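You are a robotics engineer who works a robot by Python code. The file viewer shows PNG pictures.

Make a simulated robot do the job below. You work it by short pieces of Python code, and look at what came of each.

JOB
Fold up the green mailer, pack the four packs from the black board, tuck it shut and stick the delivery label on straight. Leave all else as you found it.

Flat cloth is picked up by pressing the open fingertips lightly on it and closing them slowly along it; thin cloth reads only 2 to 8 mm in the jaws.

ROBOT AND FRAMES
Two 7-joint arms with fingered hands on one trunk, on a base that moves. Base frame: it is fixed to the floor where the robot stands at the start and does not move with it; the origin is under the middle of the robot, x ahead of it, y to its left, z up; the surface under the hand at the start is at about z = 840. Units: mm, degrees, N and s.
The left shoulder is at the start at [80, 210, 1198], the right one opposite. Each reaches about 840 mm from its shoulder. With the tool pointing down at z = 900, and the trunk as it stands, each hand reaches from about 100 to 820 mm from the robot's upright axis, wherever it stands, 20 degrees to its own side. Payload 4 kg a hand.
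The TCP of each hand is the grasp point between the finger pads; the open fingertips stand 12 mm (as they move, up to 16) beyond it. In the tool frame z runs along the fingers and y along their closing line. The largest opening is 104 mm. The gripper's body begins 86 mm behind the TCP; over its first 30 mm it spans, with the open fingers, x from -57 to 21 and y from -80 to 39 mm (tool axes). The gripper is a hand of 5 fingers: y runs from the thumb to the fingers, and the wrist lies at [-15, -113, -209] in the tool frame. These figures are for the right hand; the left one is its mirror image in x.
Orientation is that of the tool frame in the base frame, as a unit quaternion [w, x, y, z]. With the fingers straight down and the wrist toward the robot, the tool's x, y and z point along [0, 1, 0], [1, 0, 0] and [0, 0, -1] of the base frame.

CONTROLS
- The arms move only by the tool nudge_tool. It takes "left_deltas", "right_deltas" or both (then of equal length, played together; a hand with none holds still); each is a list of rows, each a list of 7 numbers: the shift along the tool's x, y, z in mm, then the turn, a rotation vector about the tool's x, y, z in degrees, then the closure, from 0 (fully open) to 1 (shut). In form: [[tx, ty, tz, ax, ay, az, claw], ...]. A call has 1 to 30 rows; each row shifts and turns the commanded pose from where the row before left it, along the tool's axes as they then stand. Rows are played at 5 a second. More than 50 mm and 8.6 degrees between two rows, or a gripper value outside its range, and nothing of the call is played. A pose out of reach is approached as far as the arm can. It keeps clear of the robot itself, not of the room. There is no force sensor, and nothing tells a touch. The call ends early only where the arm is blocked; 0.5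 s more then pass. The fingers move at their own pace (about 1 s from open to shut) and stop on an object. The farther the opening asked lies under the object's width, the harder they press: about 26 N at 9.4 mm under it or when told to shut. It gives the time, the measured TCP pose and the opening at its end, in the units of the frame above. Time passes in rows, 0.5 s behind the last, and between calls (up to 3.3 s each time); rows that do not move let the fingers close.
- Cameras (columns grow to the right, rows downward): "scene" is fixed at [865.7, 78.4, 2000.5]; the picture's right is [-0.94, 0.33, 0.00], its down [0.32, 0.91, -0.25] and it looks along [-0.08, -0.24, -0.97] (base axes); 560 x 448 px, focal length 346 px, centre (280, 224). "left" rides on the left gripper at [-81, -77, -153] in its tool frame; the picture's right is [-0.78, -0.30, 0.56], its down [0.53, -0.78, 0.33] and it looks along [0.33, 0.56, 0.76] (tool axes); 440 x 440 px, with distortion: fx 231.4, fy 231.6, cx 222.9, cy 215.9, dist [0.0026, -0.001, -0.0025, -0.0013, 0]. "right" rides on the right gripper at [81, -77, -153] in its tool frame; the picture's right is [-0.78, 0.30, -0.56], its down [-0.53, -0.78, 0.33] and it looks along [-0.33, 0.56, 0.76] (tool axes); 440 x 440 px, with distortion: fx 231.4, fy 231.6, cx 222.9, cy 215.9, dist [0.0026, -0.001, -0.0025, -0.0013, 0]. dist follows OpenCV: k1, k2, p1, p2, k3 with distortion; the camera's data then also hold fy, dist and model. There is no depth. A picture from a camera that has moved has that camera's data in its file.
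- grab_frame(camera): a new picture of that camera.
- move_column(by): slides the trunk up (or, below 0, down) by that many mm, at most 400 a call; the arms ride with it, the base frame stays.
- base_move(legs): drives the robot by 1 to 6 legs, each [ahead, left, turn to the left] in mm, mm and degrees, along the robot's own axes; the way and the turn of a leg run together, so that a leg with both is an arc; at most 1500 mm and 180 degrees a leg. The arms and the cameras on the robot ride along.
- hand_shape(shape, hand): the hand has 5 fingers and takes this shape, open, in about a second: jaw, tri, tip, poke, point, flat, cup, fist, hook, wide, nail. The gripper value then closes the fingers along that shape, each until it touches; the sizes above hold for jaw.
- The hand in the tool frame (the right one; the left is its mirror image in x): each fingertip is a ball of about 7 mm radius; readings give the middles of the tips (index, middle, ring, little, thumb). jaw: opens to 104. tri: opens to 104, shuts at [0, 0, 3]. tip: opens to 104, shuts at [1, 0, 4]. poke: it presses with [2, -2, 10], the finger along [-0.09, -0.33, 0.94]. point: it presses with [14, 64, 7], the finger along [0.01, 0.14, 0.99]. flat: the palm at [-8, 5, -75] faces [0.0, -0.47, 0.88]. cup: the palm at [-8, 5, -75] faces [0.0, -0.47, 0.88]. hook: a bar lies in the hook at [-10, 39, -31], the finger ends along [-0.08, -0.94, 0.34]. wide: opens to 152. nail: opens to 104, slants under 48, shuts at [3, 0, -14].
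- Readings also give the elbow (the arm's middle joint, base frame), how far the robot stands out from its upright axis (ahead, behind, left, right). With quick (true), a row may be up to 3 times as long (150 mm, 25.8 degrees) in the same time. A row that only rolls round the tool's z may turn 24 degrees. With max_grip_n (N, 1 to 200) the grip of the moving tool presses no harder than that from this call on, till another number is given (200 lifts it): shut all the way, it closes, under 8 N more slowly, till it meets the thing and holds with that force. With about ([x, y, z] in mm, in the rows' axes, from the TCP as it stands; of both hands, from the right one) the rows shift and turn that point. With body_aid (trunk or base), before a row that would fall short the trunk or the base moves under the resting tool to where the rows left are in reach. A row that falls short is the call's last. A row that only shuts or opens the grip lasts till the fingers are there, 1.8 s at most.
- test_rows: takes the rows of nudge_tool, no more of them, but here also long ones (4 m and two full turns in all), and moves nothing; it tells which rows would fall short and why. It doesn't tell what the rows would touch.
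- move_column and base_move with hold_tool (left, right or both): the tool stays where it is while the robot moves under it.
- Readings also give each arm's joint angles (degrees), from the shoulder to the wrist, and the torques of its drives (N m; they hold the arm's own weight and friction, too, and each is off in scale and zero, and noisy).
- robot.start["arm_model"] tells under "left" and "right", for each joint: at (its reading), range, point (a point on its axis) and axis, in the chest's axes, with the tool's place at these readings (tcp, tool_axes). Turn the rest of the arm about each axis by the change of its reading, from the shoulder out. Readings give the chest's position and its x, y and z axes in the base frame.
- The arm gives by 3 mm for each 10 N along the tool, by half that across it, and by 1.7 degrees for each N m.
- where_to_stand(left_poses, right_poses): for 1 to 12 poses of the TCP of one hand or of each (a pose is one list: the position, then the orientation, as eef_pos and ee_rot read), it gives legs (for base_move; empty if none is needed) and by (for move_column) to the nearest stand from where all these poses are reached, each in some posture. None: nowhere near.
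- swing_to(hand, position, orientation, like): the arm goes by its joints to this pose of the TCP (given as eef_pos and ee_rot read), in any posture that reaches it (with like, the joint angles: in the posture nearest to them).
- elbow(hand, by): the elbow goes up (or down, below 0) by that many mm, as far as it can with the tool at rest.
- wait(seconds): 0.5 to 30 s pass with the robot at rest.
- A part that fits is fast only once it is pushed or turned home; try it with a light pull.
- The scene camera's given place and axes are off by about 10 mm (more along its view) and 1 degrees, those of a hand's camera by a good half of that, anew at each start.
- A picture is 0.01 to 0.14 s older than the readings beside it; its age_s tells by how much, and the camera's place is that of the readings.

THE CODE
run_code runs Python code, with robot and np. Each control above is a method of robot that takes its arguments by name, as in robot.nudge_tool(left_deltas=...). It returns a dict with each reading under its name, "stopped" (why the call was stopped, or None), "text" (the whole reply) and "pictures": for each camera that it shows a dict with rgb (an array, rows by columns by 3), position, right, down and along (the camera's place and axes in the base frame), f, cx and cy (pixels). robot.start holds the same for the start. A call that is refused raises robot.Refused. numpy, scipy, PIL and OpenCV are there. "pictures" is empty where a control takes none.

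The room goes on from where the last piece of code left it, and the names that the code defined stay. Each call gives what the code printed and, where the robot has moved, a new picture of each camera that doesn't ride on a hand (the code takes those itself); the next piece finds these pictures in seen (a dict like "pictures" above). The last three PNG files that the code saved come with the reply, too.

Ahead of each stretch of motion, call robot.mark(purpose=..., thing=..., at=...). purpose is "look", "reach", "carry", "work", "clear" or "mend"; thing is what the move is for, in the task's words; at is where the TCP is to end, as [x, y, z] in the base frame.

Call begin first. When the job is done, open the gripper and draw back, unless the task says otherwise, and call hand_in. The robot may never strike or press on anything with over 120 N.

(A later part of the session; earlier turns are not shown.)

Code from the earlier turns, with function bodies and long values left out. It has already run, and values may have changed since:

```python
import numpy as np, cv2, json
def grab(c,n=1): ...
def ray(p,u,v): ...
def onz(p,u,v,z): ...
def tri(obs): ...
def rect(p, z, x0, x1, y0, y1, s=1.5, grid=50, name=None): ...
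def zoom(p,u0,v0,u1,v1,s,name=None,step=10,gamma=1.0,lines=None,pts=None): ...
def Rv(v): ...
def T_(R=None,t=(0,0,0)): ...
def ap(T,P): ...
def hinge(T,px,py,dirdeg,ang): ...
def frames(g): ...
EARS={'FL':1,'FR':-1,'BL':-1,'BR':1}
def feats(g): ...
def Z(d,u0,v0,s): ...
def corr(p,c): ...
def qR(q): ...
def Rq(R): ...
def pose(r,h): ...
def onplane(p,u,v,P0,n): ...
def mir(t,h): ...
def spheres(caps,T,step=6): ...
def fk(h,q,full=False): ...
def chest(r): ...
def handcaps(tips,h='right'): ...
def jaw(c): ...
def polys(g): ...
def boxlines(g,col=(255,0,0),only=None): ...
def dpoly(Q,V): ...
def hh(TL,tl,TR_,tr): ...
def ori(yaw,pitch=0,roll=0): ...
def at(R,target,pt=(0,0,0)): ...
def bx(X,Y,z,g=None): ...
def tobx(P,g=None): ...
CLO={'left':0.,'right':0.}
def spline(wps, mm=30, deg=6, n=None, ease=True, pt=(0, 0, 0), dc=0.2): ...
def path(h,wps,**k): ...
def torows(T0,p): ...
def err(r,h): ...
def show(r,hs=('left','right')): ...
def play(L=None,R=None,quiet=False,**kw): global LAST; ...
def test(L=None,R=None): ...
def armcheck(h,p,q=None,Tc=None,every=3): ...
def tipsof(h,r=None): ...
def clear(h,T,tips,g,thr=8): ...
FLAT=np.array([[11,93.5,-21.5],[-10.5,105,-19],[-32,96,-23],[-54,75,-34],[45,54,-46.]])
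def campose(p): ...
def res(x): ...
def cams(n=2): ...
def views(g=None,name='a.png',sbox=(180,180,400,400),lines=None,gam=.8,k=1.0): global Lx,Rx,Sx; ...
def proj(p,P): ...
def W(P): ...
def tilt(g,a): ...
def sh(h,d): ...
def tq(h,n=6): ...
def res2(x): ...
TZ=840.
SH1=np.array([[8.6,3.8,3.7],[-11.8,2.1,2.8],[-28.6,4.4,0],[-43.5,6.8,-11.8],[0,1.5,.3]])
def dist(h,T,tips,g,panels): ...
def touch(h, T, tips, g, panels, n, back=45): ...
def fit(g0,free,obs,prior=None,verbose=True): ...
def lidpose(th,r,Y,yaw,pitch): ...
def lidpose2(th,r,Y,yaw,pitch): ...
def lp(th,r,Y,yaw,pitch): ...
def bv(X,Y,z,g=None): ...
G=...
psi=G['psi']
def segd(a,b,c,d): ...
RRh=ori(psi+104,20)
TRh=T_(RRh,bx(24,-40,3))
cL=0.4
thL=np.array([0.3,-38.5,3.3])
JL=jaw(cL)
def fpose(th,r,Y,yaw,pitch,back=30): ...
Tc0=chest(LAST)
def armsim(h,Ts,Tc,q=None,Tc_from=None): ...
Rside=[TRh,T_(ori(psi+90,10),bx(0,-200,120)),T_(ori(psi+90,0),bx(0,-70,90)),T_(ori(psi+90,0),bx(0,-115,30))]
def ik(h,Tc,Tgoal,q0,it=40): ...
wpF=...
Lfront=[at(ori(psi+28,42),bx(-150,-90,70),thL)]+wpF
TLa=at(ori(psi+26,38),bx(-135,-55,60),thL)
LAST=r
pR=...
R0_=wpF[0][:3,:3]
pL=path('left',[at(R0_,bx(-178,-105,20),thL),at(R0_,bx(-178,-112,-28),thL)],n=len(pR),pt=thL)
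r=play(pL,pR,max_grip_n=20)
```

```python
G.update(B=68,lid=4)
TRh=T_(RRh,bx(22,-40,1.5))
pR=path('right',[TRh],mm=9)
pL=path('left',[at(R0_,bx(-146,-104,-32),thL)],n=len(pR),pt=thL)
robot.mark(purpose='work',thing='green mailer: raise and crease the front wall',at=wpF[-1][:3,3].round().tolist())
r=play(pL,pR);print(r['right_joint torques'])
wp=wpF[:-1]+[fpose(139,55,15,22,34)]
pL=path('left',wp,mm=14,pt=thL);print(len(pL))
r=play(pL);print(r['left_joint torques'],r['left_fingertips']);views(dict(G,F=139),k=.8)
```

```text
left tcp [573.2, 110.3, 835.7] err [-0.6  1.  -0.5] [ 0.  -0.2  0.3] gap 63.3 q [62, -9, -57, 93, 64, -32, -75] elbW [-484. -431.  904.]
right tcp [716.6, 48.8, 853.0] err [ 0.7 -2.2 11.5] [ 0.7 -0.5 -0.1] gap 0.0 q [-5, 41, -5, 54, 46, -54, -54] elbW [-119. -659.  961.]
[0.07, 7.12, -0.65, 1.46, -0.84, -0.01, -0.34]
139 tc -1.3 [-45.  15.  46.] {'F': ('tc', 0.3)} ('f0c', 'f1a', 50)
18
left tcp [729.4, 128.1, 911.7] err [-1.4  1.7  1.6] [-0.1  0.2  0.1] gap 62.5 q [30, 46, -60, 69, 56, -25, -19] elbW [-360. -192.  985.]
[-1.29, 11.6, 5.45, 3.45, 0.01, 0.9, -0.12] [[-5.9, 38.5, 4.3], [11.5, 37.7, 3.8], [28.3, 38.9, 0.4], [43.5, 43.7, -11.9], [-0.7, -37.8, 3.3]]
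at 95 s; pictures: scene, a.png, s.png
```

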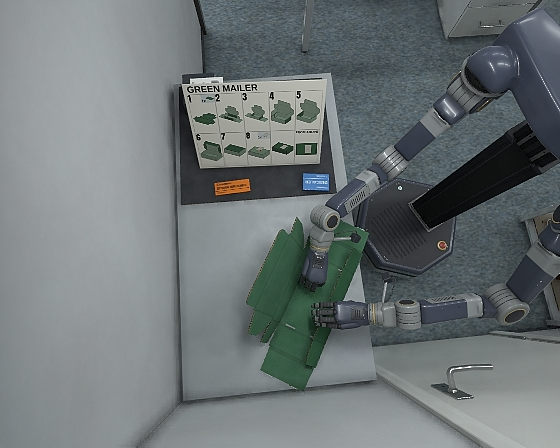

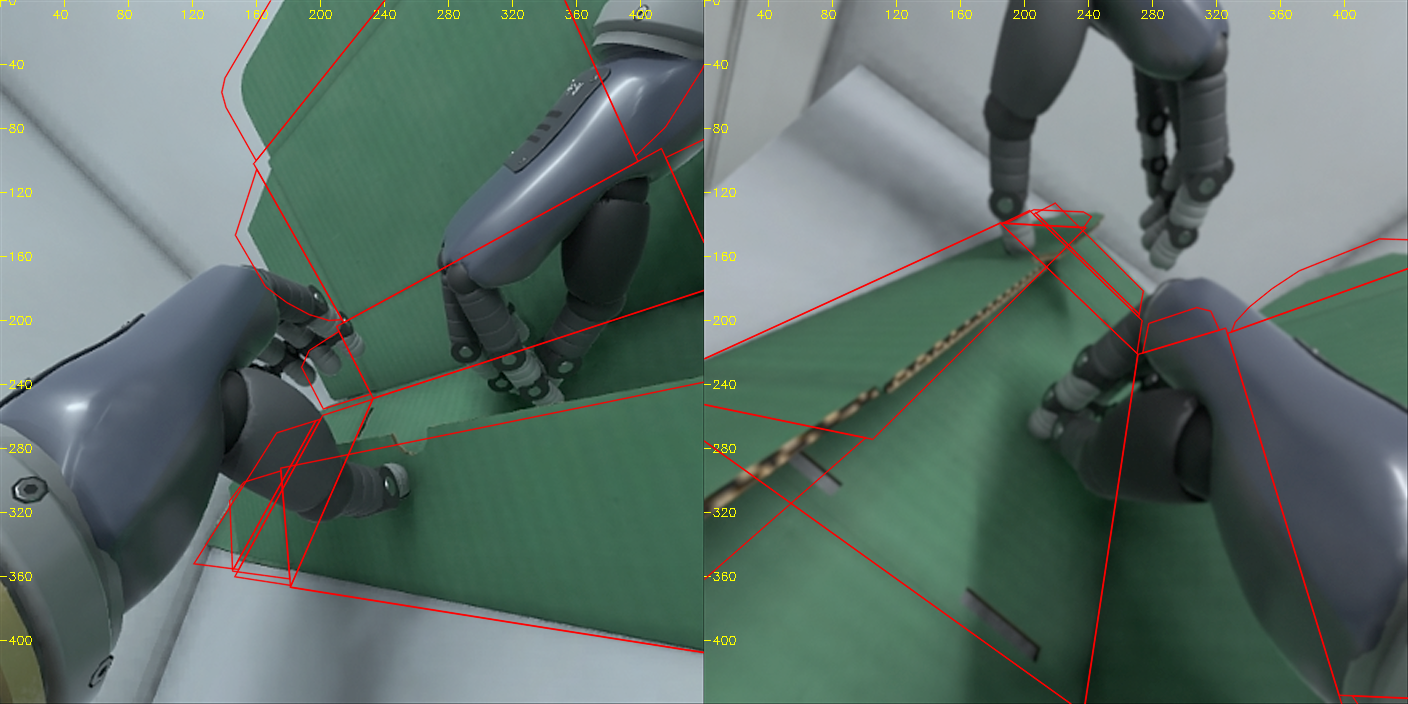

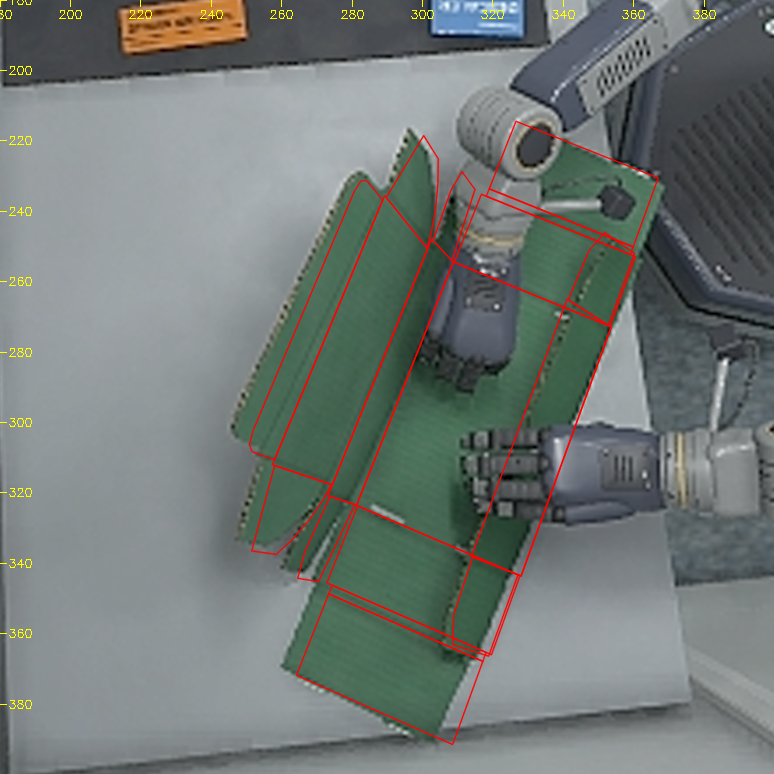

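```python
G=fit(dict(G,F=130),['X','Y','psi','F','B'],[(Rx,Z(dict(slotBR=(299,625),slotFR=(111,469)),0,0,1.6)),(Lx,Z(dict(nL=(393,435),nR=(428,427),w1L=(247,230),lfL=(270,160)),0,0,1.6)),
 (Sx,Z(dict(ioBL=(281,667),ioFL=(437,737),ioFR=(665,185),slotBL=(388,514),w1L=(238,541),w1R=(408,127)),180,180,3.52))])
psi=G['psi'];print(tobx(ap(pose(LAST,'left'),LAST['left_fingertips'])).round(),tobx(ap(pose(LAST,'right'),LAST['right_fingertips'])).round())
print(dist('left',pose(LAST,'left'),tipsof('left'),G,['F']),dist('right',pose(LAST,'right'),tipsof('right'),G,['B','lid','WR','BR']))
```

```text
X=733.7(0.6) Y=94.1(0.5) psi=-43.5(0.2) F=131.6(1.0) B=65.4(0.4) rms 2.74 {'slotFR': [-9.7, -1.8], 'ioFL': [-0.4, 2.1], 'ioFR': [-2.5, -0.5], 'w1L': [-2.8, -0.3]}
[[  7.  30.  90.]
 [ -0.  46.  90.]
 [ -8.  61.  93.]
 [-17.  73. 106.]
 [-53.   9.  48.]] [[ 16. -42.  10.]
 [ 29. -33.  10.]
 [ 45. -31.  13.]
 [ 61. -31.  26.]
 [ 23. -38.  15.]]
(np.float64(0.5015044878264803), 'F', 'tc') (np.float64(20.093774914167867), 'B', 'f3c')
at 95 s; pictures: none, as the robot has not moved
```

```python
pL=path('left',[fpose(140,54,20,22,34),fpose(150,54,22,22,33)],mm=7,pt=thL)
r=play(pL);print(r['left_joint torques'],r['left_fingertips'],tobx(ap(pose(LAST,'left'),LAST['left_fingertips']))[4].round());views(dict(G,F=148),k=.8)
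```

```text
140 tc -1.3 [-45.  20.  45.] {'F': ('tc', 0.3)} ('f0c', 'f1a', 56)
150 tc -1.3 [-38.  22.  38.] {'F': ('tc', 0.3)} ('f0c', 'f2a', 54)
left tcp [746.1, 129.5, 908.6] err [-3.1  4.4  7. ] [0.  0.7 0.3] gap 64.0 q [27, 50, -61, 62, 65, -25, -24] elbW [-340. -186.  997.]
[-2.25, 10.12, 2.87, 1.23, -0.24, 0.55, -0.12] [[-5.9, 38.5, 4.3], [11.5, 37.7, 3.8], [28.3, 38.9, 0.4], [43.5, 43.7, -11.9], [-0.4, -42.5, 2.8]] [-47.  21.  43.]
at 96 s; pictures: scene, a.png, s.png
```

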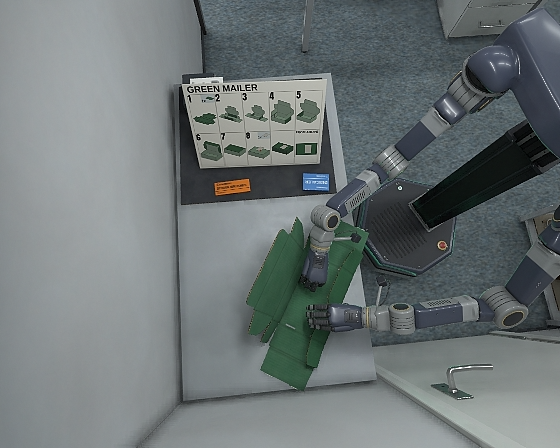

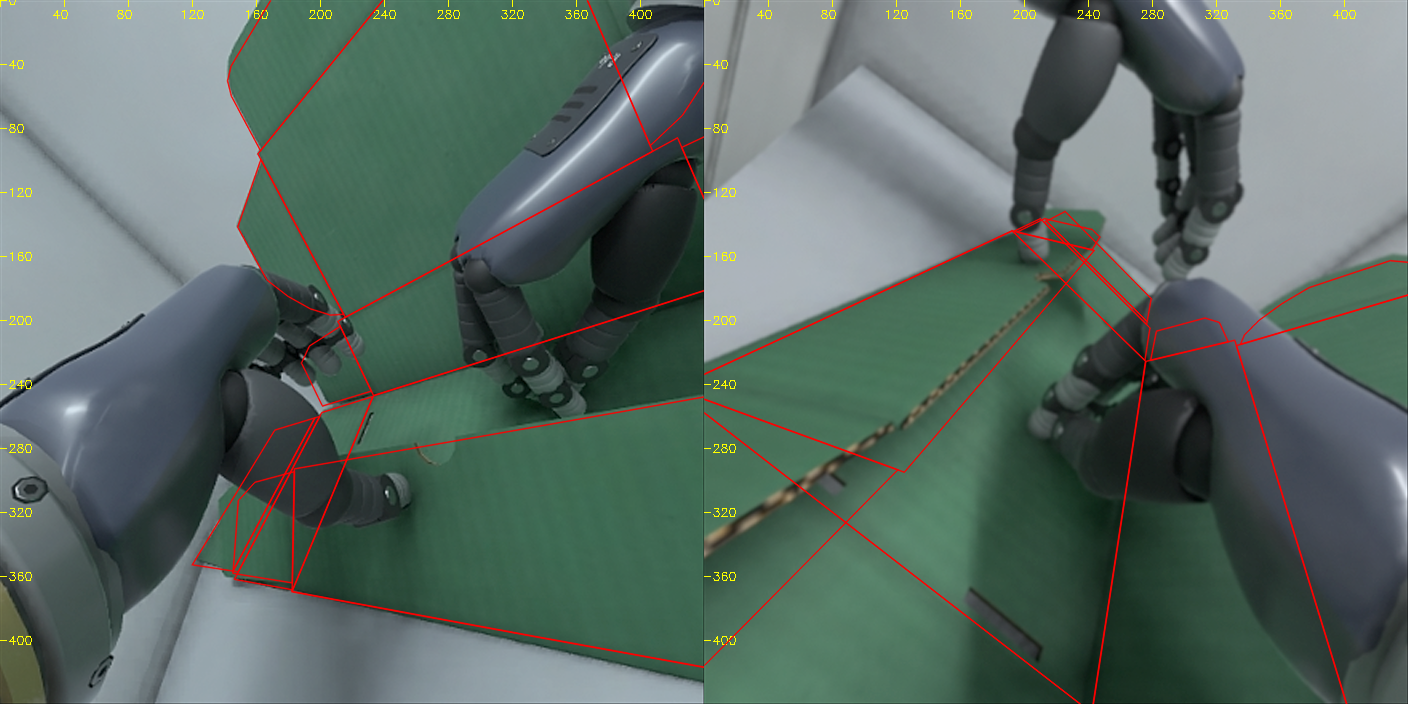

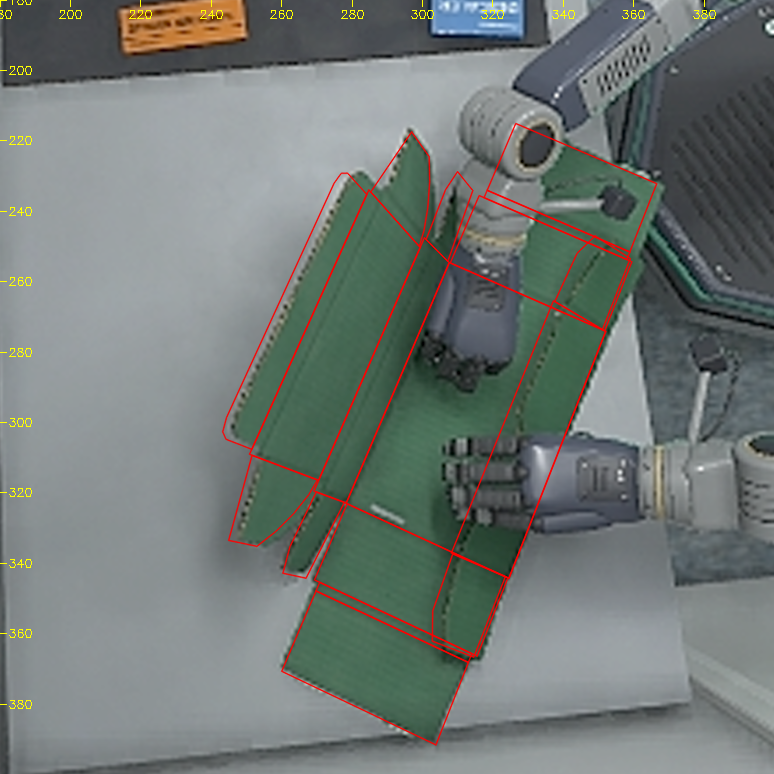

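```python
r=robot.wait(seconds=6);show(r,['left']);print(r['left_joint torques'],r['left_fingertips'][4])
pL=path('left',[fpose(125,55,22,22,34),fpose(100,56,22,22,35),fpose(75,57,22,22,36),fpose(55,58,22,22,37)],mm=16,pt=thL)
r=play(pL);views(dict(G,F=70),k=.8)
```

```text
left tcp [746.7, 130.4, 908.0] err [-2.5  5.3  6.4] [0.2 0.5 0.2] gap 61.7 q [27, 50, -61, 62, 65, -24, -25] elbW [-342. -183. 1000.]
[-2.61, 9.64, 2.58, 3.04, 0.19, 0.46, 0.0] [0.2, -39.0, 2.6]
125 tc -1.3 [-57.  22.  53.] {'F': ('tc', 0.3)} ('f0c', 'f1a', 64)
100 tc -1.3 [-80.  22.  59.] {'F': ('tc', 0.3)} ('f0c', 'f0a', 74)
75 tc -1.1 [-105.   22.   54.] {'F': ('tc', 0.1)} ('f0c', 'f0a', 82)
55 tc -1.4 [-122.   22.   43.] {'F': ('tc', 0.1)} ('f0c', 'f0a', 89)
left tcp [686.0, 184.7, 909.1] err [-1.1  1.6 -0.2] [0.1 0.1 0.1] gap 63.8 q [45, 41, -63, 76, 75, -28, -41] elbW [-420. -190.  968.]
at 104 s; pictures: scene, a.png, s.png
```

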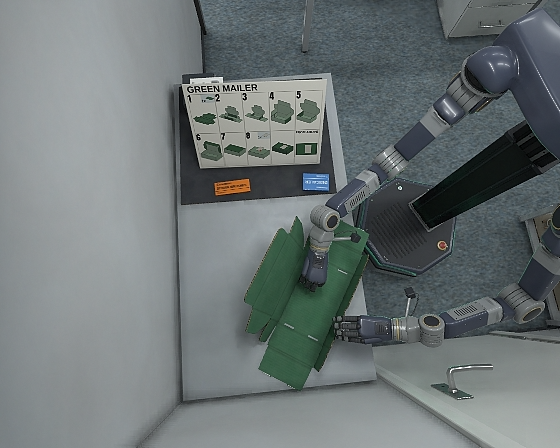

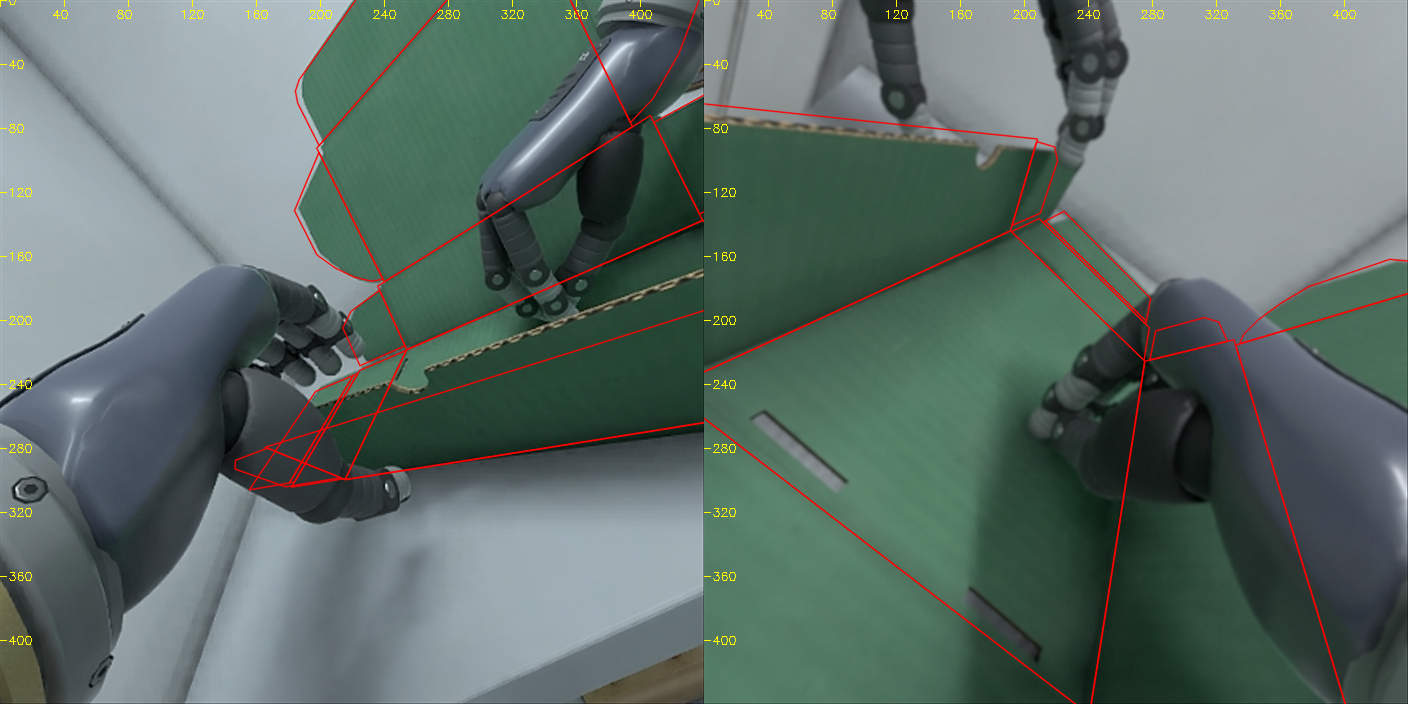

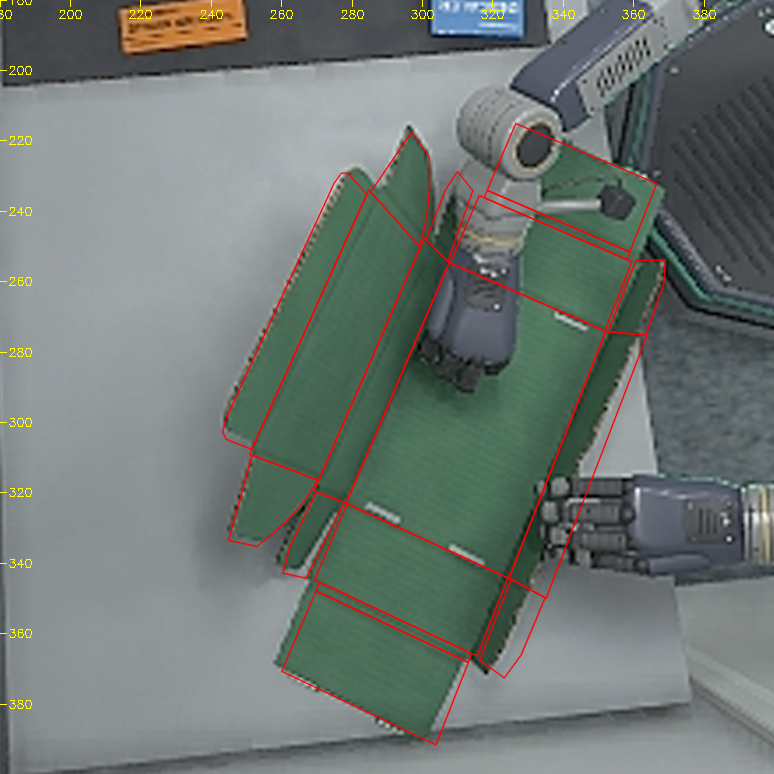

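```python
G=fit(dict(G,F=80),['X','Y','psi','F','B','lid','FL'],[(Rx,Z(dict(slotBR=(299,625),slotFR=(94,451),nR=(276,146),nL=(296,148)),0,0,1.6)),(Lx,Z(dict(nL=(391,383),nR=(425,370),w1L=(298,208),lfL=(323,151)),0,0,1.6)),
 (Sx,Z(dict(ioBL=(274,663),ioFL=(428,737),ioFR=(665,187),slotBL=(383,514),slotFL=(465,554),slotFR=(571,321),w1L=(229,537),w1R=(409,125),e1FL=(488,672)),180,180,3.52))],prior=dict(FL=10))
psi=G['psi'];print(W([G['X'],G['Y'],TZ]),{k:W(v)[:2].tolist() for k,v in feats(G).items() if k in ('ioBR','ioFR','ioFL')})
```

```text
X=735.3(0.3) Y=95.5(0.4) psi=-44.8(0.1) F=83.2(0.6) B=77.4(3.9) lid=-16.1(5.7) FL=-2.1(1.4) rms 1.82 {'ioFL': [-0.4, 2.3], 'w1L': [-1.7, -0.6], 'w1R': [1.7, 2.0]}
[ 159.4 -259.5  840. ] {'ioFL': [235.9, 13.9], 'ioFR': [-44.3, -457.4], 'ioBR': [82.8, -533.0]}
at 104 s; pictures: none, as the robot has not moved
```

```python
G.update(B=66,lid=-1,FL=-2,FR=-2)
SHR=np.array([[7.5,2,3],[-11,4.5,3],[-27,4.2,1],[-42.5,5.5,-12],[-1,1,0.]])
RLh=ori(psi+14,14);TLh0=T_(RLh,bx(-5,72,11));TLh=T_(RLh,bx(-5,72,4))
print(clear('left',TLh0,SH1,G,25),armsim('left',[T_(RLh,bx(-30,60,110)),TLh],chest(LAST)))
def epose(h,k,e,r,ht,yaw,pitch,tips,pt,back=45,other=None,off=0,g0=None,roll=0,v=True):
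    g=dict(g0 or G);g[k]=e;F=frames(g)[k];n=F[:3,2]
    T=at(ori(g['psi']+yaw,pitch,roll),ap(F,[r,EARS.get(k,1)*ht,-9]),pt)
    T,kk,nm,s=touch(h,T,tips,g,[k],n,back=back);T=T_(None,-n*off)@T
    if v: print(k,e,nm,s,tobx(ap(T,pt)).round(),clear(h,T,tips,g,10),(hh(other[0],other[1],T,tips) if h=='right' else hh(T,tips,other[0],other[1])) if other else '')
    return T
oth=(TLh0,SH1)
wFR=[epose('right','FR',e,r_,42,yaw,p,SHR,SHR[0],other=oth,off=off) for e,r_,yaw,p,off in ((-2,42,50,35,14),(25,44,54,35,0),(55,48,62,35,0),(85,52,72,35,0),(110,54,80,32,0),(132,54,86,30,0))]
print()
g2=dict(G,FR=80)
wBR=[epose('right','BR',e,r_,36,yaw,p,SHR,SHR[0],other=oth,off=off,g0=g2) for e,r_,yaw,p,off in ((-4,58,108,40,12),(25,60,108,40,0),(55,64,108,38,0),(85,72,110,35,0),(105,78,112,32,0),(122,80,114,30,0))]
print(armsim('right',[T_(RRh,bx(10,-120,110))]+wFR+wBR,chest(LAST)))
```

```text
{'base': ('f0c', -0.6), 'F': ('fl', 13.3), 'L': ('f2c', 15.5), 'table': ('f0c', 1.3)} ({'e': 0, 'lim': 16, 'hand': 36, 'wall': 98, 'elbz': 9999, 'j': 4}, [7, 67, -56, 18, 94, -41, -59], array([-244., -212., 1072.]))
FR -2 f3c -38.3 [-147. -160.   36.] {} ('cam', 'f0a', 115)
FR 25 f2c -21.1 [ -94. -173.   43.] {'FR': ('f2c', 0.1)} ('cam', 'f0a', 116)
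FR 55 f1b -9.7 [ -57. -164.   47.] {'FR': ('f1b', 0.3)} ('cam', 'f0a', 113)
FR 85 f0b -5.5 [ -35. -140.   50.] {'FR': ('f0b', 0.0)} ('cam', 'f0a', 101)
FR 110 f0b -5.0 [ -30. -115.   50.] {'FR': ('f0b', 0.0)} ('cam', 'f0a', 86)
FR 132 f0b -3.9 [-37. -94.  49.] {'FR': ('f0b', 0.1)} ('cam', 'palm', 67)

BR -4 f0b -14.2 [ 131. -176.   19.] {'sheet': ('wr', 33.4)} ('f0a', 'f0b', 252)
BR 25 f0b -11.8 [  89. -184.   37.] {'BR': ('f0b', 0.0)} ('cam', 'f0a', 222)
BR 55 f0b -9.1 [  56. -172.   52.] {'BR': ('f0b', 0.0)} ('cam', 'f0a', 186)
BR 85 f2c -13.2 [  31. -149.   63.] {'BR': ('f2c', 0.2)} ('cam', 'f0a', 148)
BR 105 f3c -24.0 [  18. -132.   69.] {'BR': ('f3c', 0.1)} ('cam', 'f0a', 124)
BR 122 f3c -32.4 [  13. -113.   71.] {'BR': ('f3c', 0.3)} ('cam', 'f0a', 108)
({'e': 0, 'lim': 41, 'hand': 324, 'wall': 610, 'elbz': 9999, 'j': 6}, [6, 33, -7, 73, 60, -67, -60], array([-140., -702.,  936.]))
at 104 s; pictures: none, as the robot has not moved
```

```python
RLh=ori(psi+16,6);TLh0=T_(RLh,bx(-22,55,11));TLh=T_(RLh,bx(-22,55,3.5));oth=(TLh0,SH1)
wFR=[epose('right','FR',e,r_,40,yaw,p,SHR,SHR[0],other=oth,off=off) for e,r_,yaw,p,off in ((-2,38,42,42,8),(25,42,48,42,0),(55,48,60,40,0),(85,52,72,38,0),(110,54,82,36,0),(132,54,90,36,0))]
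pL=path('left',[(at(ori(psi+20,28),bx(-115,35,100),thL),0.5),(T_(ori(psi+17,12),bx(-50,52,100)),0.9),(T_(RLh,bx(-24,55,55)),1.0),(T_(RLh,bx(-22,55,18)),1.0),(TLh,1.0)],mm=22)
pR=path('right',[T_(RRh,bx(18,-48,45)),T_(ori(psi+90,28),bx(-25,-135,112)),T_(ori(psi+60,38),bx(-120,-165,105)),wFR[0]],n=len(pL))
print([clear('left',T,jaw(c),G,8) for T,c in pL]);print([clear('right',T,SHR,G,10) for T,c in pR]);print([hh(a[0],jaw(a[1]),b[0],SHR)[2] for a,b in zip(pL,pR)])
print(armsim('left',[T for T,c in pL],chest(LAST)),armsim('right',[T for T,c in pR]+wFR,chest(LAST)))
```

```text
FR -2 f3c -30.2 [-133. -157.   36.] {'FR': ('f3c', 6.9)} ('cam', 'f0a', 111)
FR 25 f2c -16.2 [ -90. -169.   41.] {'FR': ('f2c', 0.1)} ('cam', 'f0a', 112)
FR 55 f1b -7.7 [ -55. -162.   45.] {'FR': ('f1b', 0.2)} ('cam', 'f0a', 108)
FR 85 f0b -4.4 [ -35. -139.   48.] {'FR': ('f0b', 0.0)} ('cam', 'f0a', 97)
FR 110 f0b -3.8 [ -30. -114.   48.] {'FR': ('f0b', 0.0)} ('cam', 'palm', 81)
FR 132 f0b -2.6 [-37. -93.  47.] {'FR': ('f0b', 0.0)} ('cam', 'palm', 64)
[{}, {}, {}, {}, {}, {}, {}, {}, {}, {}, {'base': ('tc', 0.0), 'table': ('tc', 2.0)}, {'base': ('f0c', -7.0), 'table': ('tc', -7.0)}]
[{'base': ('f0c', 9.6)}, {}, {}, {}, {}, {}, {}, {}, {}, {}, {'FR': ('f2c', 8.7)}, {'FR': ('f3c', 6.9)}]
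[90, 92, 110, 140, 128, 107, 97, 92, 93, 95, 102, 107]
({'e': 0, 'lim': 25, 'hand': 28, 'wall': 90, 'elbz': 9999, 'j': 4}, [10, 67, -61, 27, 80, -45, -40], array([-253., -200., 1072.])) ({'e': 0, 'lim': 34, 'hand': 306, 'wall': 602, 'elbz': 9999, 'j': 6}, [-7, 16, -10, 87, 31, -34, -29], array([-221., -718.,  905.]))
at 104 s; pictures: none, as the robot has not moved
```

```python
armcheck('left',pL,every=1)
```

```text
0 [44, 44, -63, 75, 74, -30, -38] 0.0 elbW [-410. -179.  976.] wrW [-116. -139. 1028.]
1 [42, 49, -62, 74, 72, -35, -32] 0.1 elbW [-396. -164.  994.] wrW [-104. -133. 1060.]
2 [39, 54, -60, 72, 72, -39, -29] 0.0 elbW [-379. -152. 1014.] wrW [ -89. -127. 1086.]
3 [36, 58, -60, 67, 73, -43, -27] 0.0 elbW [-360. -146. 1032.] wrW [ -68. -125. 1102.]
4 [31, 62, -60, 61, 73, -47, -26] 0.0 elbW [-335. -146. 1051.] wrW [ -41. -130. 1113.]
5 [25, 66, -61, 54, 73, -50, -26] 0.0 elbW [-308. -152. 1069.] wrW [ -12. -136. 1120.]
6 [21, 68, -61, 47, 74, -51, -27] 0.0 elbW [-288. -161. 1079.] wrW [  10. -142. 1116.]
7 [16, 69, -61, 40, 76, -51, -30] 0.0 elbW [-270. -174. 1084.] wrW [  29. -148. 1103.]
8 [13, 70, -61, 34, 77, -50, -33] 0.0 elbW [-258. -185. 1086.] wrW [  41. -151. 1087.]
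9 [12, 68, -61, 31, 78, -48, -35] 0.0 elbW [-256. -192. 1079.] wrW [  42. -152. 1067.]
10 [11, 67, -61, 29, 79, -46, -38] 0.0 elbW [-254. -197. 1074.] wrW [  42. -152. 1049.]
11 [10, 67, -61, 27, 80, -45, -39] 0.2 elbW [-253. -200. 1071.] wrW [  42. -152. 1040.]
at 104 s; pictures: none, as the robot has not moved
```

```python
robot.mark(purpose='reach',thing='green mailer: base (left hand), front right ear (right hand)',at=wFR[0][:3,3].round().tolist())
r=play(pL,pR,max_grip_n=20);print(r['left_joint torques'],r['left_fingertips'],r['right_fingertips']);views(G,k=.8)
```

```text
left tcp [761.0, 154.9, 853.8] err [ 2.5  4.9 10.3] [-0.4 -0.7  0.5] gap 0.4 q [11, 67, -59, 29, 78, -46, -38] elbW [-257. -198. 1072.]
right tcp [529.8, 67.3, 875.9] err [ 3.3 -3.3 -0.9] [-0.2 -0.3  0.2] gap 0.0 q [-44, 16, -20, 80, -73, -80, 82] elbW [-247. -695.  904.]
[-2.12, 6.45, -0.8, 0.16, -0.3, -1.04, -0.08] [[-10.1, 0.5, 3.3], [9.4, 1.6, 3.3], [28.0, 4.3, 0.4], [42.8, 5.8, -12.3], [0.1, 0.7, 0.9]] [[5.0, -0.1, 2.2], [-10.8, 5.1, 4.9], [-26.7, 4.2, 1.2], [-42.2, 5.0, -12.1], [-3.1, 3.5, -1.6]]
at 108 s; pictures: scene, a.png, s.png
```

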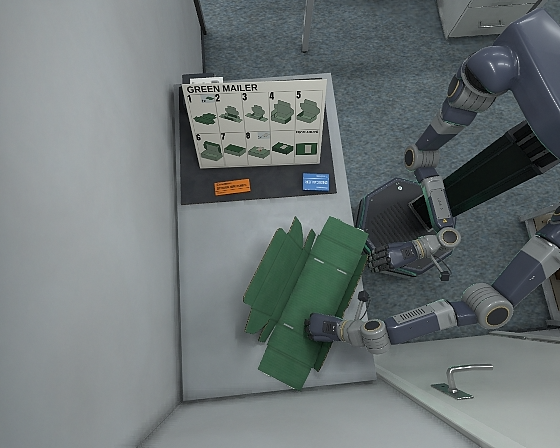

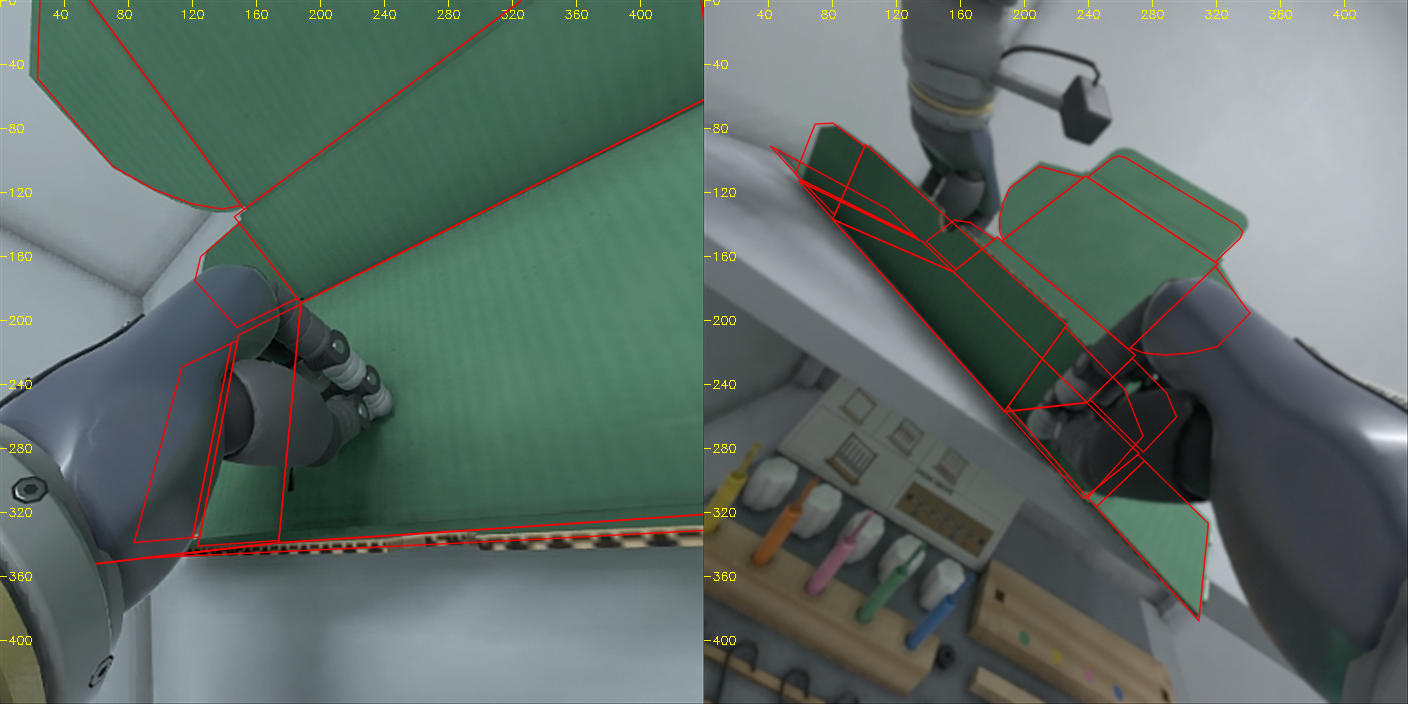

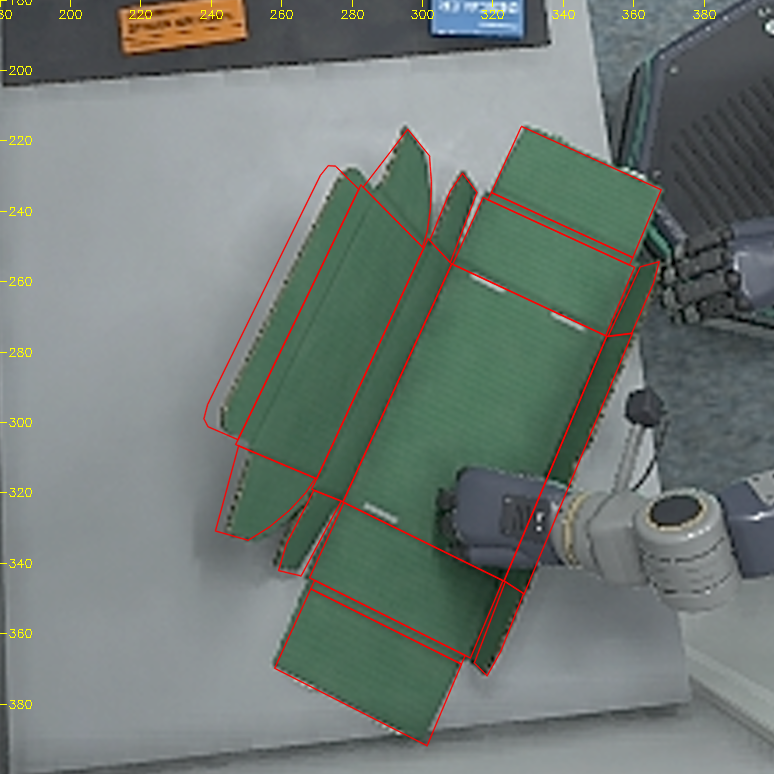

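```python
G.update(B=67,lid=2)
pR=path('right',wFR[1:],mm=14,deg=5,pt=SHR[0])
robot.mark(purpose='work',thing='green mailer: turn in the front right ear',at=wFR[-1][:3,3].round().tolist())
r=play(R=pR);print(r['right_joint torques']);views(dict(G,FR=132),k=.8)
```

```text
right tcp [646.4, 45.9, 888.6] err [ 0.2 -2.1  0. ] [-0.1 -0.4 -0. ] gap 0.0 q [-6, 16, -11, 87, 31, -34, -29] elbW [-222. -721.  903.]
[-0.56, 8.02, -0.17, 6.16, 0.27, 1.08, -0.06]
at 112 s; pictures: scene, a.png, s.png
```

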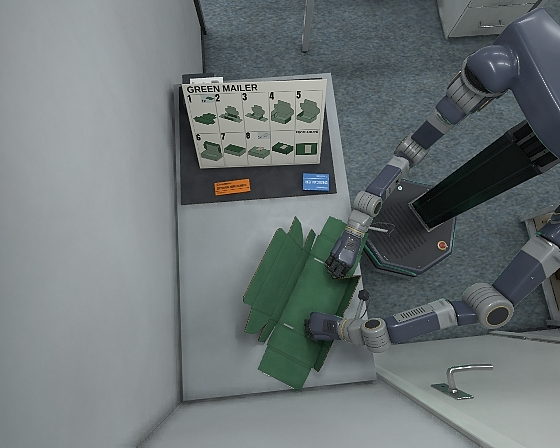

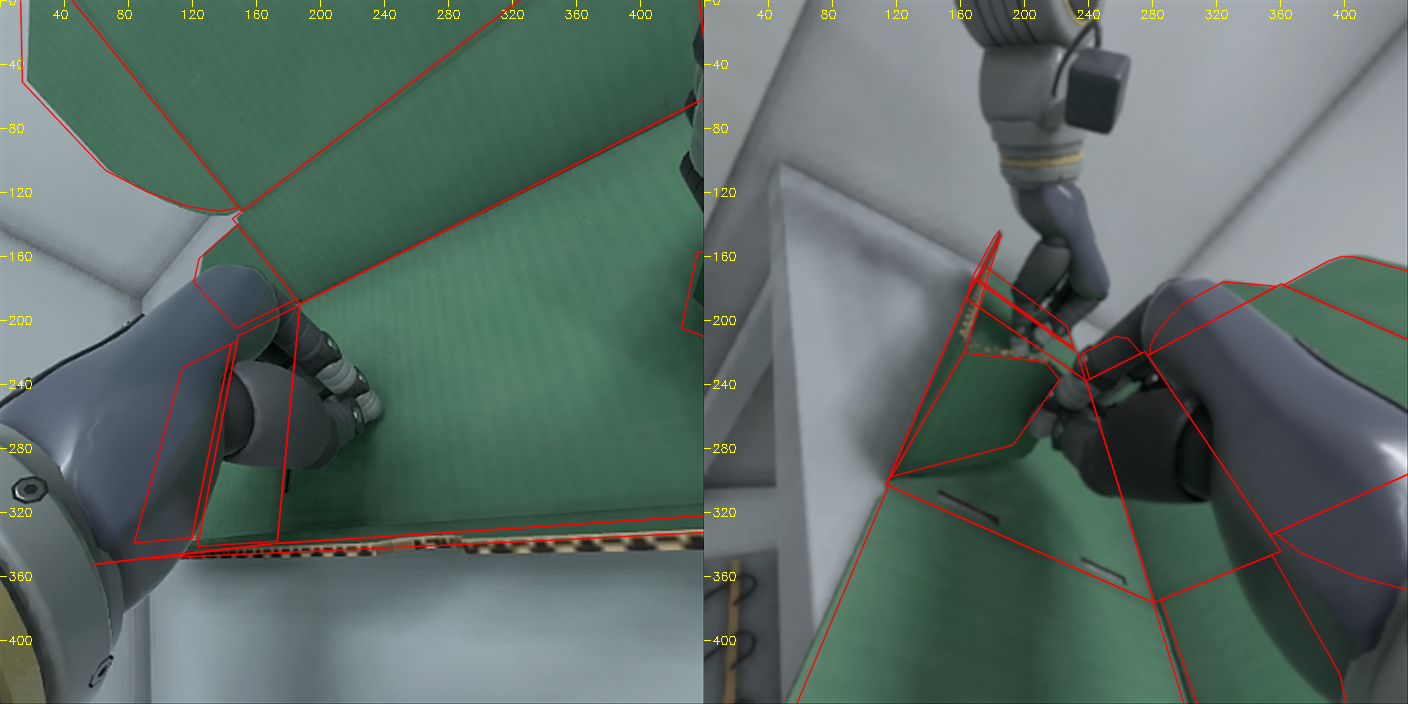

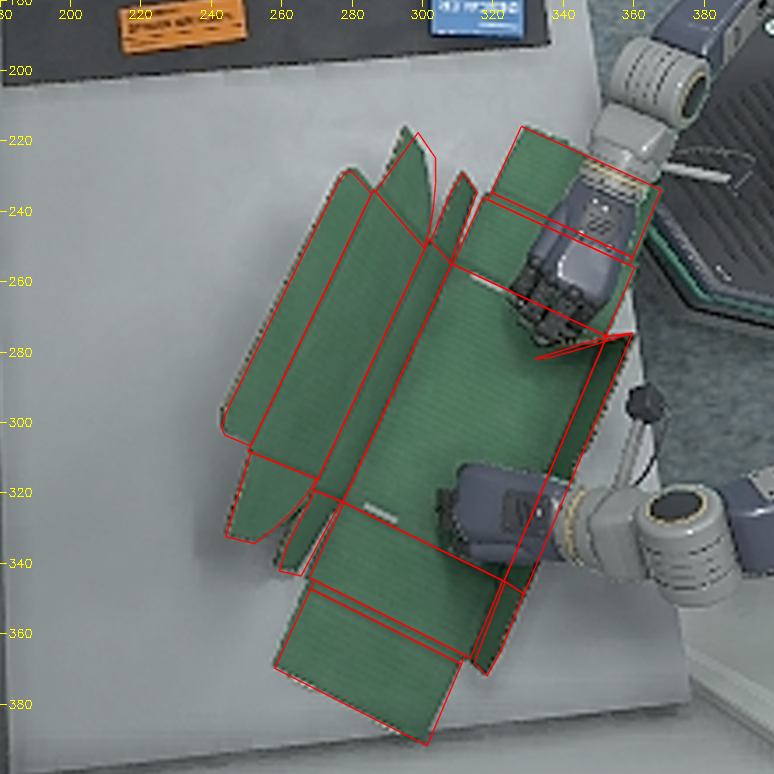

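```python
g2=dict(G,FR=80)
wBR=[epose('right','BR',e,r_,38,yaw,p,SHR,SHR[0],other=oth,off=off,g0=g2) for e,r_,yaw,p,off in ((-4,60,104,38,8),(25,60,106,40,0),(55,62,110,42,0),(85,66,116,44,0),(108,68,122,45,0),(130,70,128,45,0))]
T1=epose('right','FR',146,54,40,92,36,SHR,SHR[0],other=oth)
pR=path('right',[T1],mm=7)
pR+=[pR[-1]]*2
pR+=spline([pR[-1],(wFR[4],1),(at(ori(psi+88,38),bx(-12,-165,50),SHR[0]),1),(at(ori(psi+96,38),bx(50,-222,44),SHR[0]),1),(at(ori(psi+102,38),bx(118,-218,30),SHR[0]),1),(wBR[0],1)],mm=22,pt=SHR[0])
print([clear('right',T,SHR,dict(G,FR=70),8) for T,c in pR[5:]]);print(armsim('right',[T for T,c in pR]+wBR,chest(LAST)))
```

```text
BR -4 f0b -12.8 [ 126. -178.   24.] {'BR': ('f0b', 7.3)} ('cam', 'f0a', 243)
BR 25 f0b -10.8 [  88. -183.   40.] {'BR': ('f0b', 0.1)} ('cam', 'f0a', 212)
BR 55 f0b -7.4 [  57. -170.   53.] {'WR': ('f3a', 5.7), 'BR': ('f0b', 0.0)} ('cam', 'f0a', 178)
BR 85 f2c -13.9 [  36. -149.   62.] {'BR': ('f2c', 0.0)} ('cam', 'f0a', 149)
BR 108 f3c -31.3 [  24. -138.   67.] {'BR': ('f3c', 0.2)} ('cam', 'f0a', 133)
BR 130 f3c -41.1 [  16. -114.   70.] {'WR': ('palm', 2.8), 'BR': ('f3c', 0.3)} ('cam', 'f0a', 114)
FR 146 f0b -1.7 [-46. -82.  46.] {'FR': ('f0b', 0.0)} ('cam', 'palm', 53)
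[{'FR': ('ta', -5.8)}, {'FR': ('ta', -9.6)}, {'FR': ('tb', -8.2)}, {'FR': ('tb', -8.6)}, {'FR': ('f0c', -7.0)}, {}, {}, {}, {}, {}, {}, {'sheet': ('wr', 33.2)}, {'sheet': ('wr', 21.8)}, {'sheet': ('wr', 25.0)}, {'sheet': ('wr', 35.9)}, {'BR': ('f0b', 7.3)}]
({'e': 0, 'lim': 37, 'hand': 424, 'wall': 637, 'elbz': 9999, 'j': 6}, [6, 39, 1, 52, 81, -78, -87], array([-116., -692.,  953.]))
at 112 s; pictures: none, as the robot has not moved
```

```python
wBR=[epose('right','BR',e,r_,38,yaw,p,SHR,SHR[0],other=oth,off=off,g0=g2) for e,r_,yaw,p,off in ((-4,62,100,34,8),(25,62,98,36,0),(55,62,92,38,0),(85,62,82,38,0),(110,62,72,38,0),(134,62,62,38,0))]
pR=path('right',[T1],mm=7)
pR+=[pR[-1]]*2
pR+=spline([pR[-1],(wFR[4],1),(at(ori(psi+88,36),bx(-6,-160,50),SHR[0]),1),(at(ori(psi+90,34),bx(52,-215,44),SHR[0]),1),(at(ori(psi+94,33),bx(116,-212,32),SHR[0]),1),(wBR[0],1)],mm=22,pt=SHR[0])
print([clear('right',T,SHR,dict(G,FR=70),8) for T,c in pR[9:]])
robot.mark(purpose='work',thing='green mailer: crease the front right ear, go to the back right ear',at=wBR[0][:3,3].round().tolist())
r=play(R=pR);views(dict(G,FR=80),k=.8)
```

```text
BR -4 f0b -12.9 [ 126. -180.   24.] {'BR': ('f0b', 7.1)} ('cam', 'f0a', 242)
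BR 25 f0b -11.8 [  88. -186.   40.] {'BR': ('f0b', 0.1)} ('cam', 'f0a', 210)
BR 55 f0b -8.7 [  58. -171.   53.] {'BR': ('f0b', 0.0)} ('cam', 'f0a', 175)
BR 85 f0b -4.7 [  39. -140.   61.] {'BR': ('f0b', 0.1)} ('cam', 'f0a', 141)
BR 110 f1b -3.0 [  38. -111.   61.] {'BR': ('f1b', 0.1)} ('cam', 'palm', 119)
BR 134 f2c -8.5 [ 43. -90.  59.] {'BR': ('f2c', 0.0)} ('cam', 'palm', 106)
[{'FR': ('f0c', -6.6)}, {}, {}, {}, {}, {}, {}, {}, {'BR': ('f0b', 6.4)}, {'BR': ('f0b', 7.1)}, {'BR': ('f0b', 7.1)}]
right tcp [702.4, -131.3, 865.9] err [ 0.4 -2.7  1. ] [-0.  -0.1 -0.1] gap 0.0 q [15, 25, 4, 73, 64, -66, -73] elbW [-173. -731.  917.]
at 116 s; pictures: scene, a.png, s.png
```

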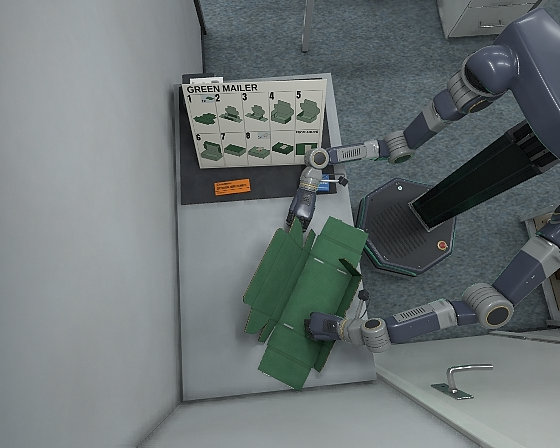

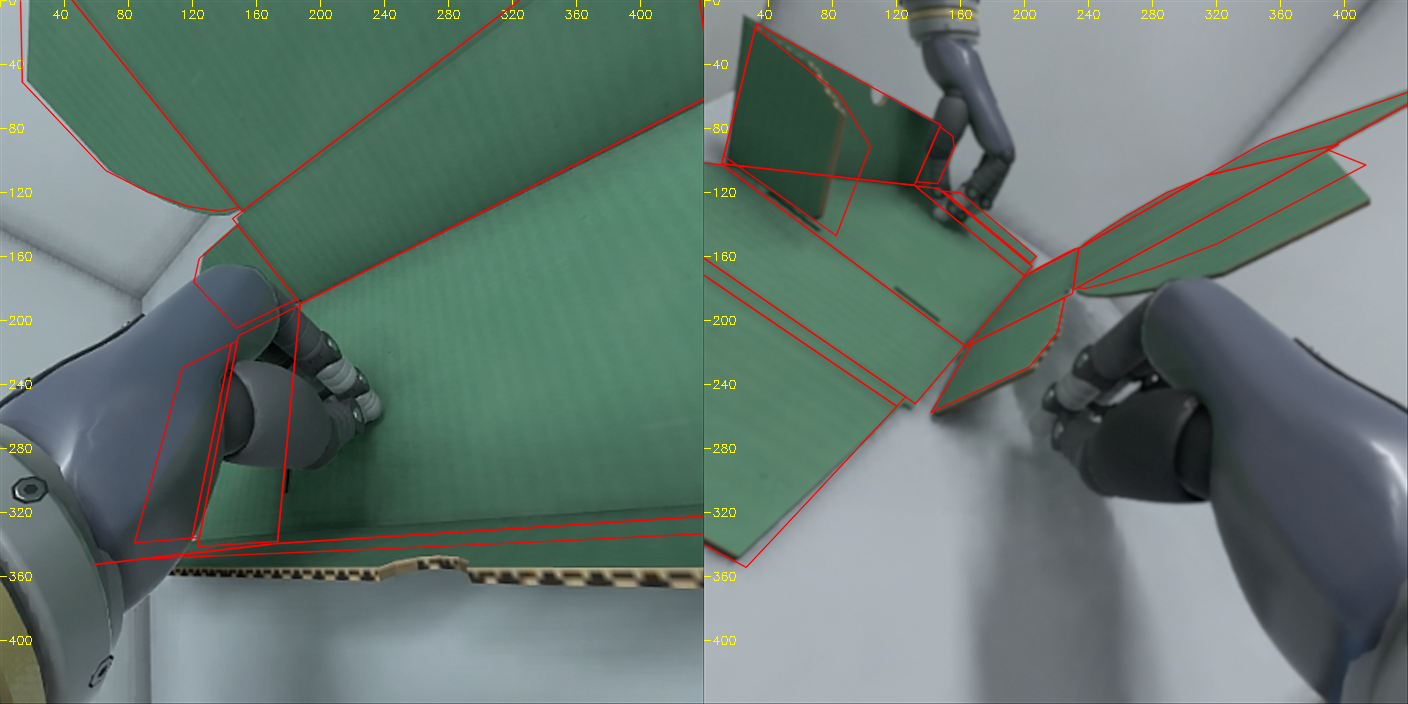

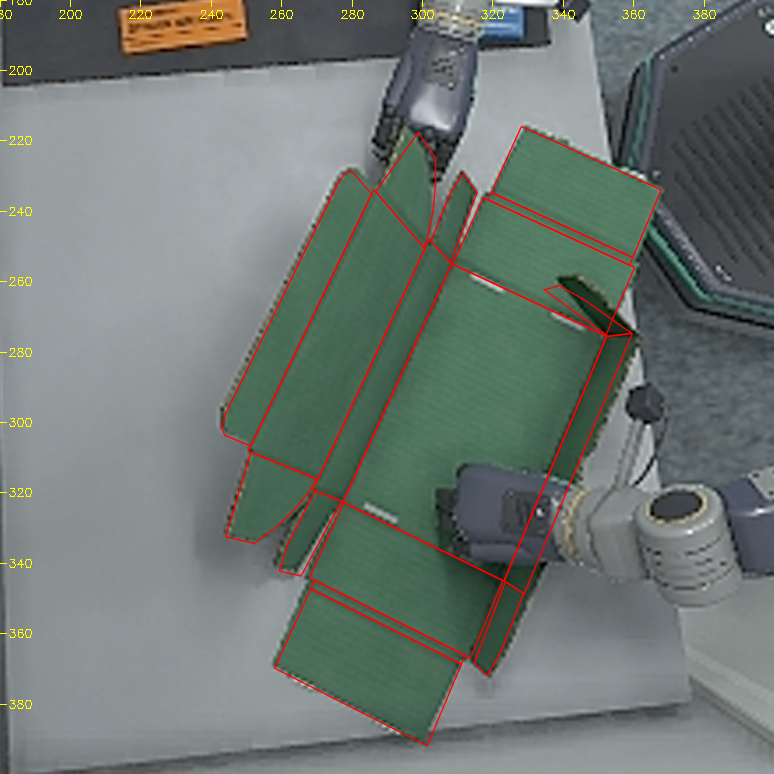

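```python
G.update(F=78,FR=69,WR=-7);g2=dict(G)
wBR=[epose('right','BR',e,r_,ht,yaw,p,SHR,SHR[0],other=oth,off=off,g0=g2) for e,r_,ht,yaw,p,off in ((25,62,34,98,36,0),(55,60,30,92,38,0),(85,60,26,84,38,0),(110,60,22,74,38,0),(138,60,20,66,38,0))]
pR=path('right',wBR,mm=13,deg=5,pt=SHR[0])
robot.mark(purpose='work',thing='green mailer: turn in the back right ear',at=wBR[-1][:3,3].round().tolist())
r=play(R=pR);print(r['right_joint torques']);views(dict(G,BR=130),k=.8)
```

```text
BR 25 f0b -12.6 [  87. -186.   36.] {'BR': ('f0b', 0.1)} ('cam', 'f0a', 211)
BR 55 f0b -8.8 [  56. -170.   45.] {'BR': ('f0b', 0.0)} ('cam', 'f0a', 176)
BR 85 f0b -4.9 [  36. -140.   49.] {'BR': ('f0b', 0.0)} ('cam', 'f0a', 143)
BR 110 f1b -4.0 [  33. -112.   46.] {'BR': ('f1b', 0.0)} ('cam', 'palm', 121)
BR 138 f2c -12.8 [ 36. -91.  42.] {'BR': ('f2c', 0.0)} ('cam', 'palm', 108)
right tcp [695.6, -4.5, 884.5] err [-0.9 -2.1  1. ] [-0.1 -0.2  0.1] gap 0.0 q [-24, 16, 8, 85, -18, -26, 16] elbW [-239. -707.  906.]
[0.28, 8.58, -0.52, 7.08, -0.11, 1.2, -0.17]
at 120 s; pictures: scene, a.png, s.png
```

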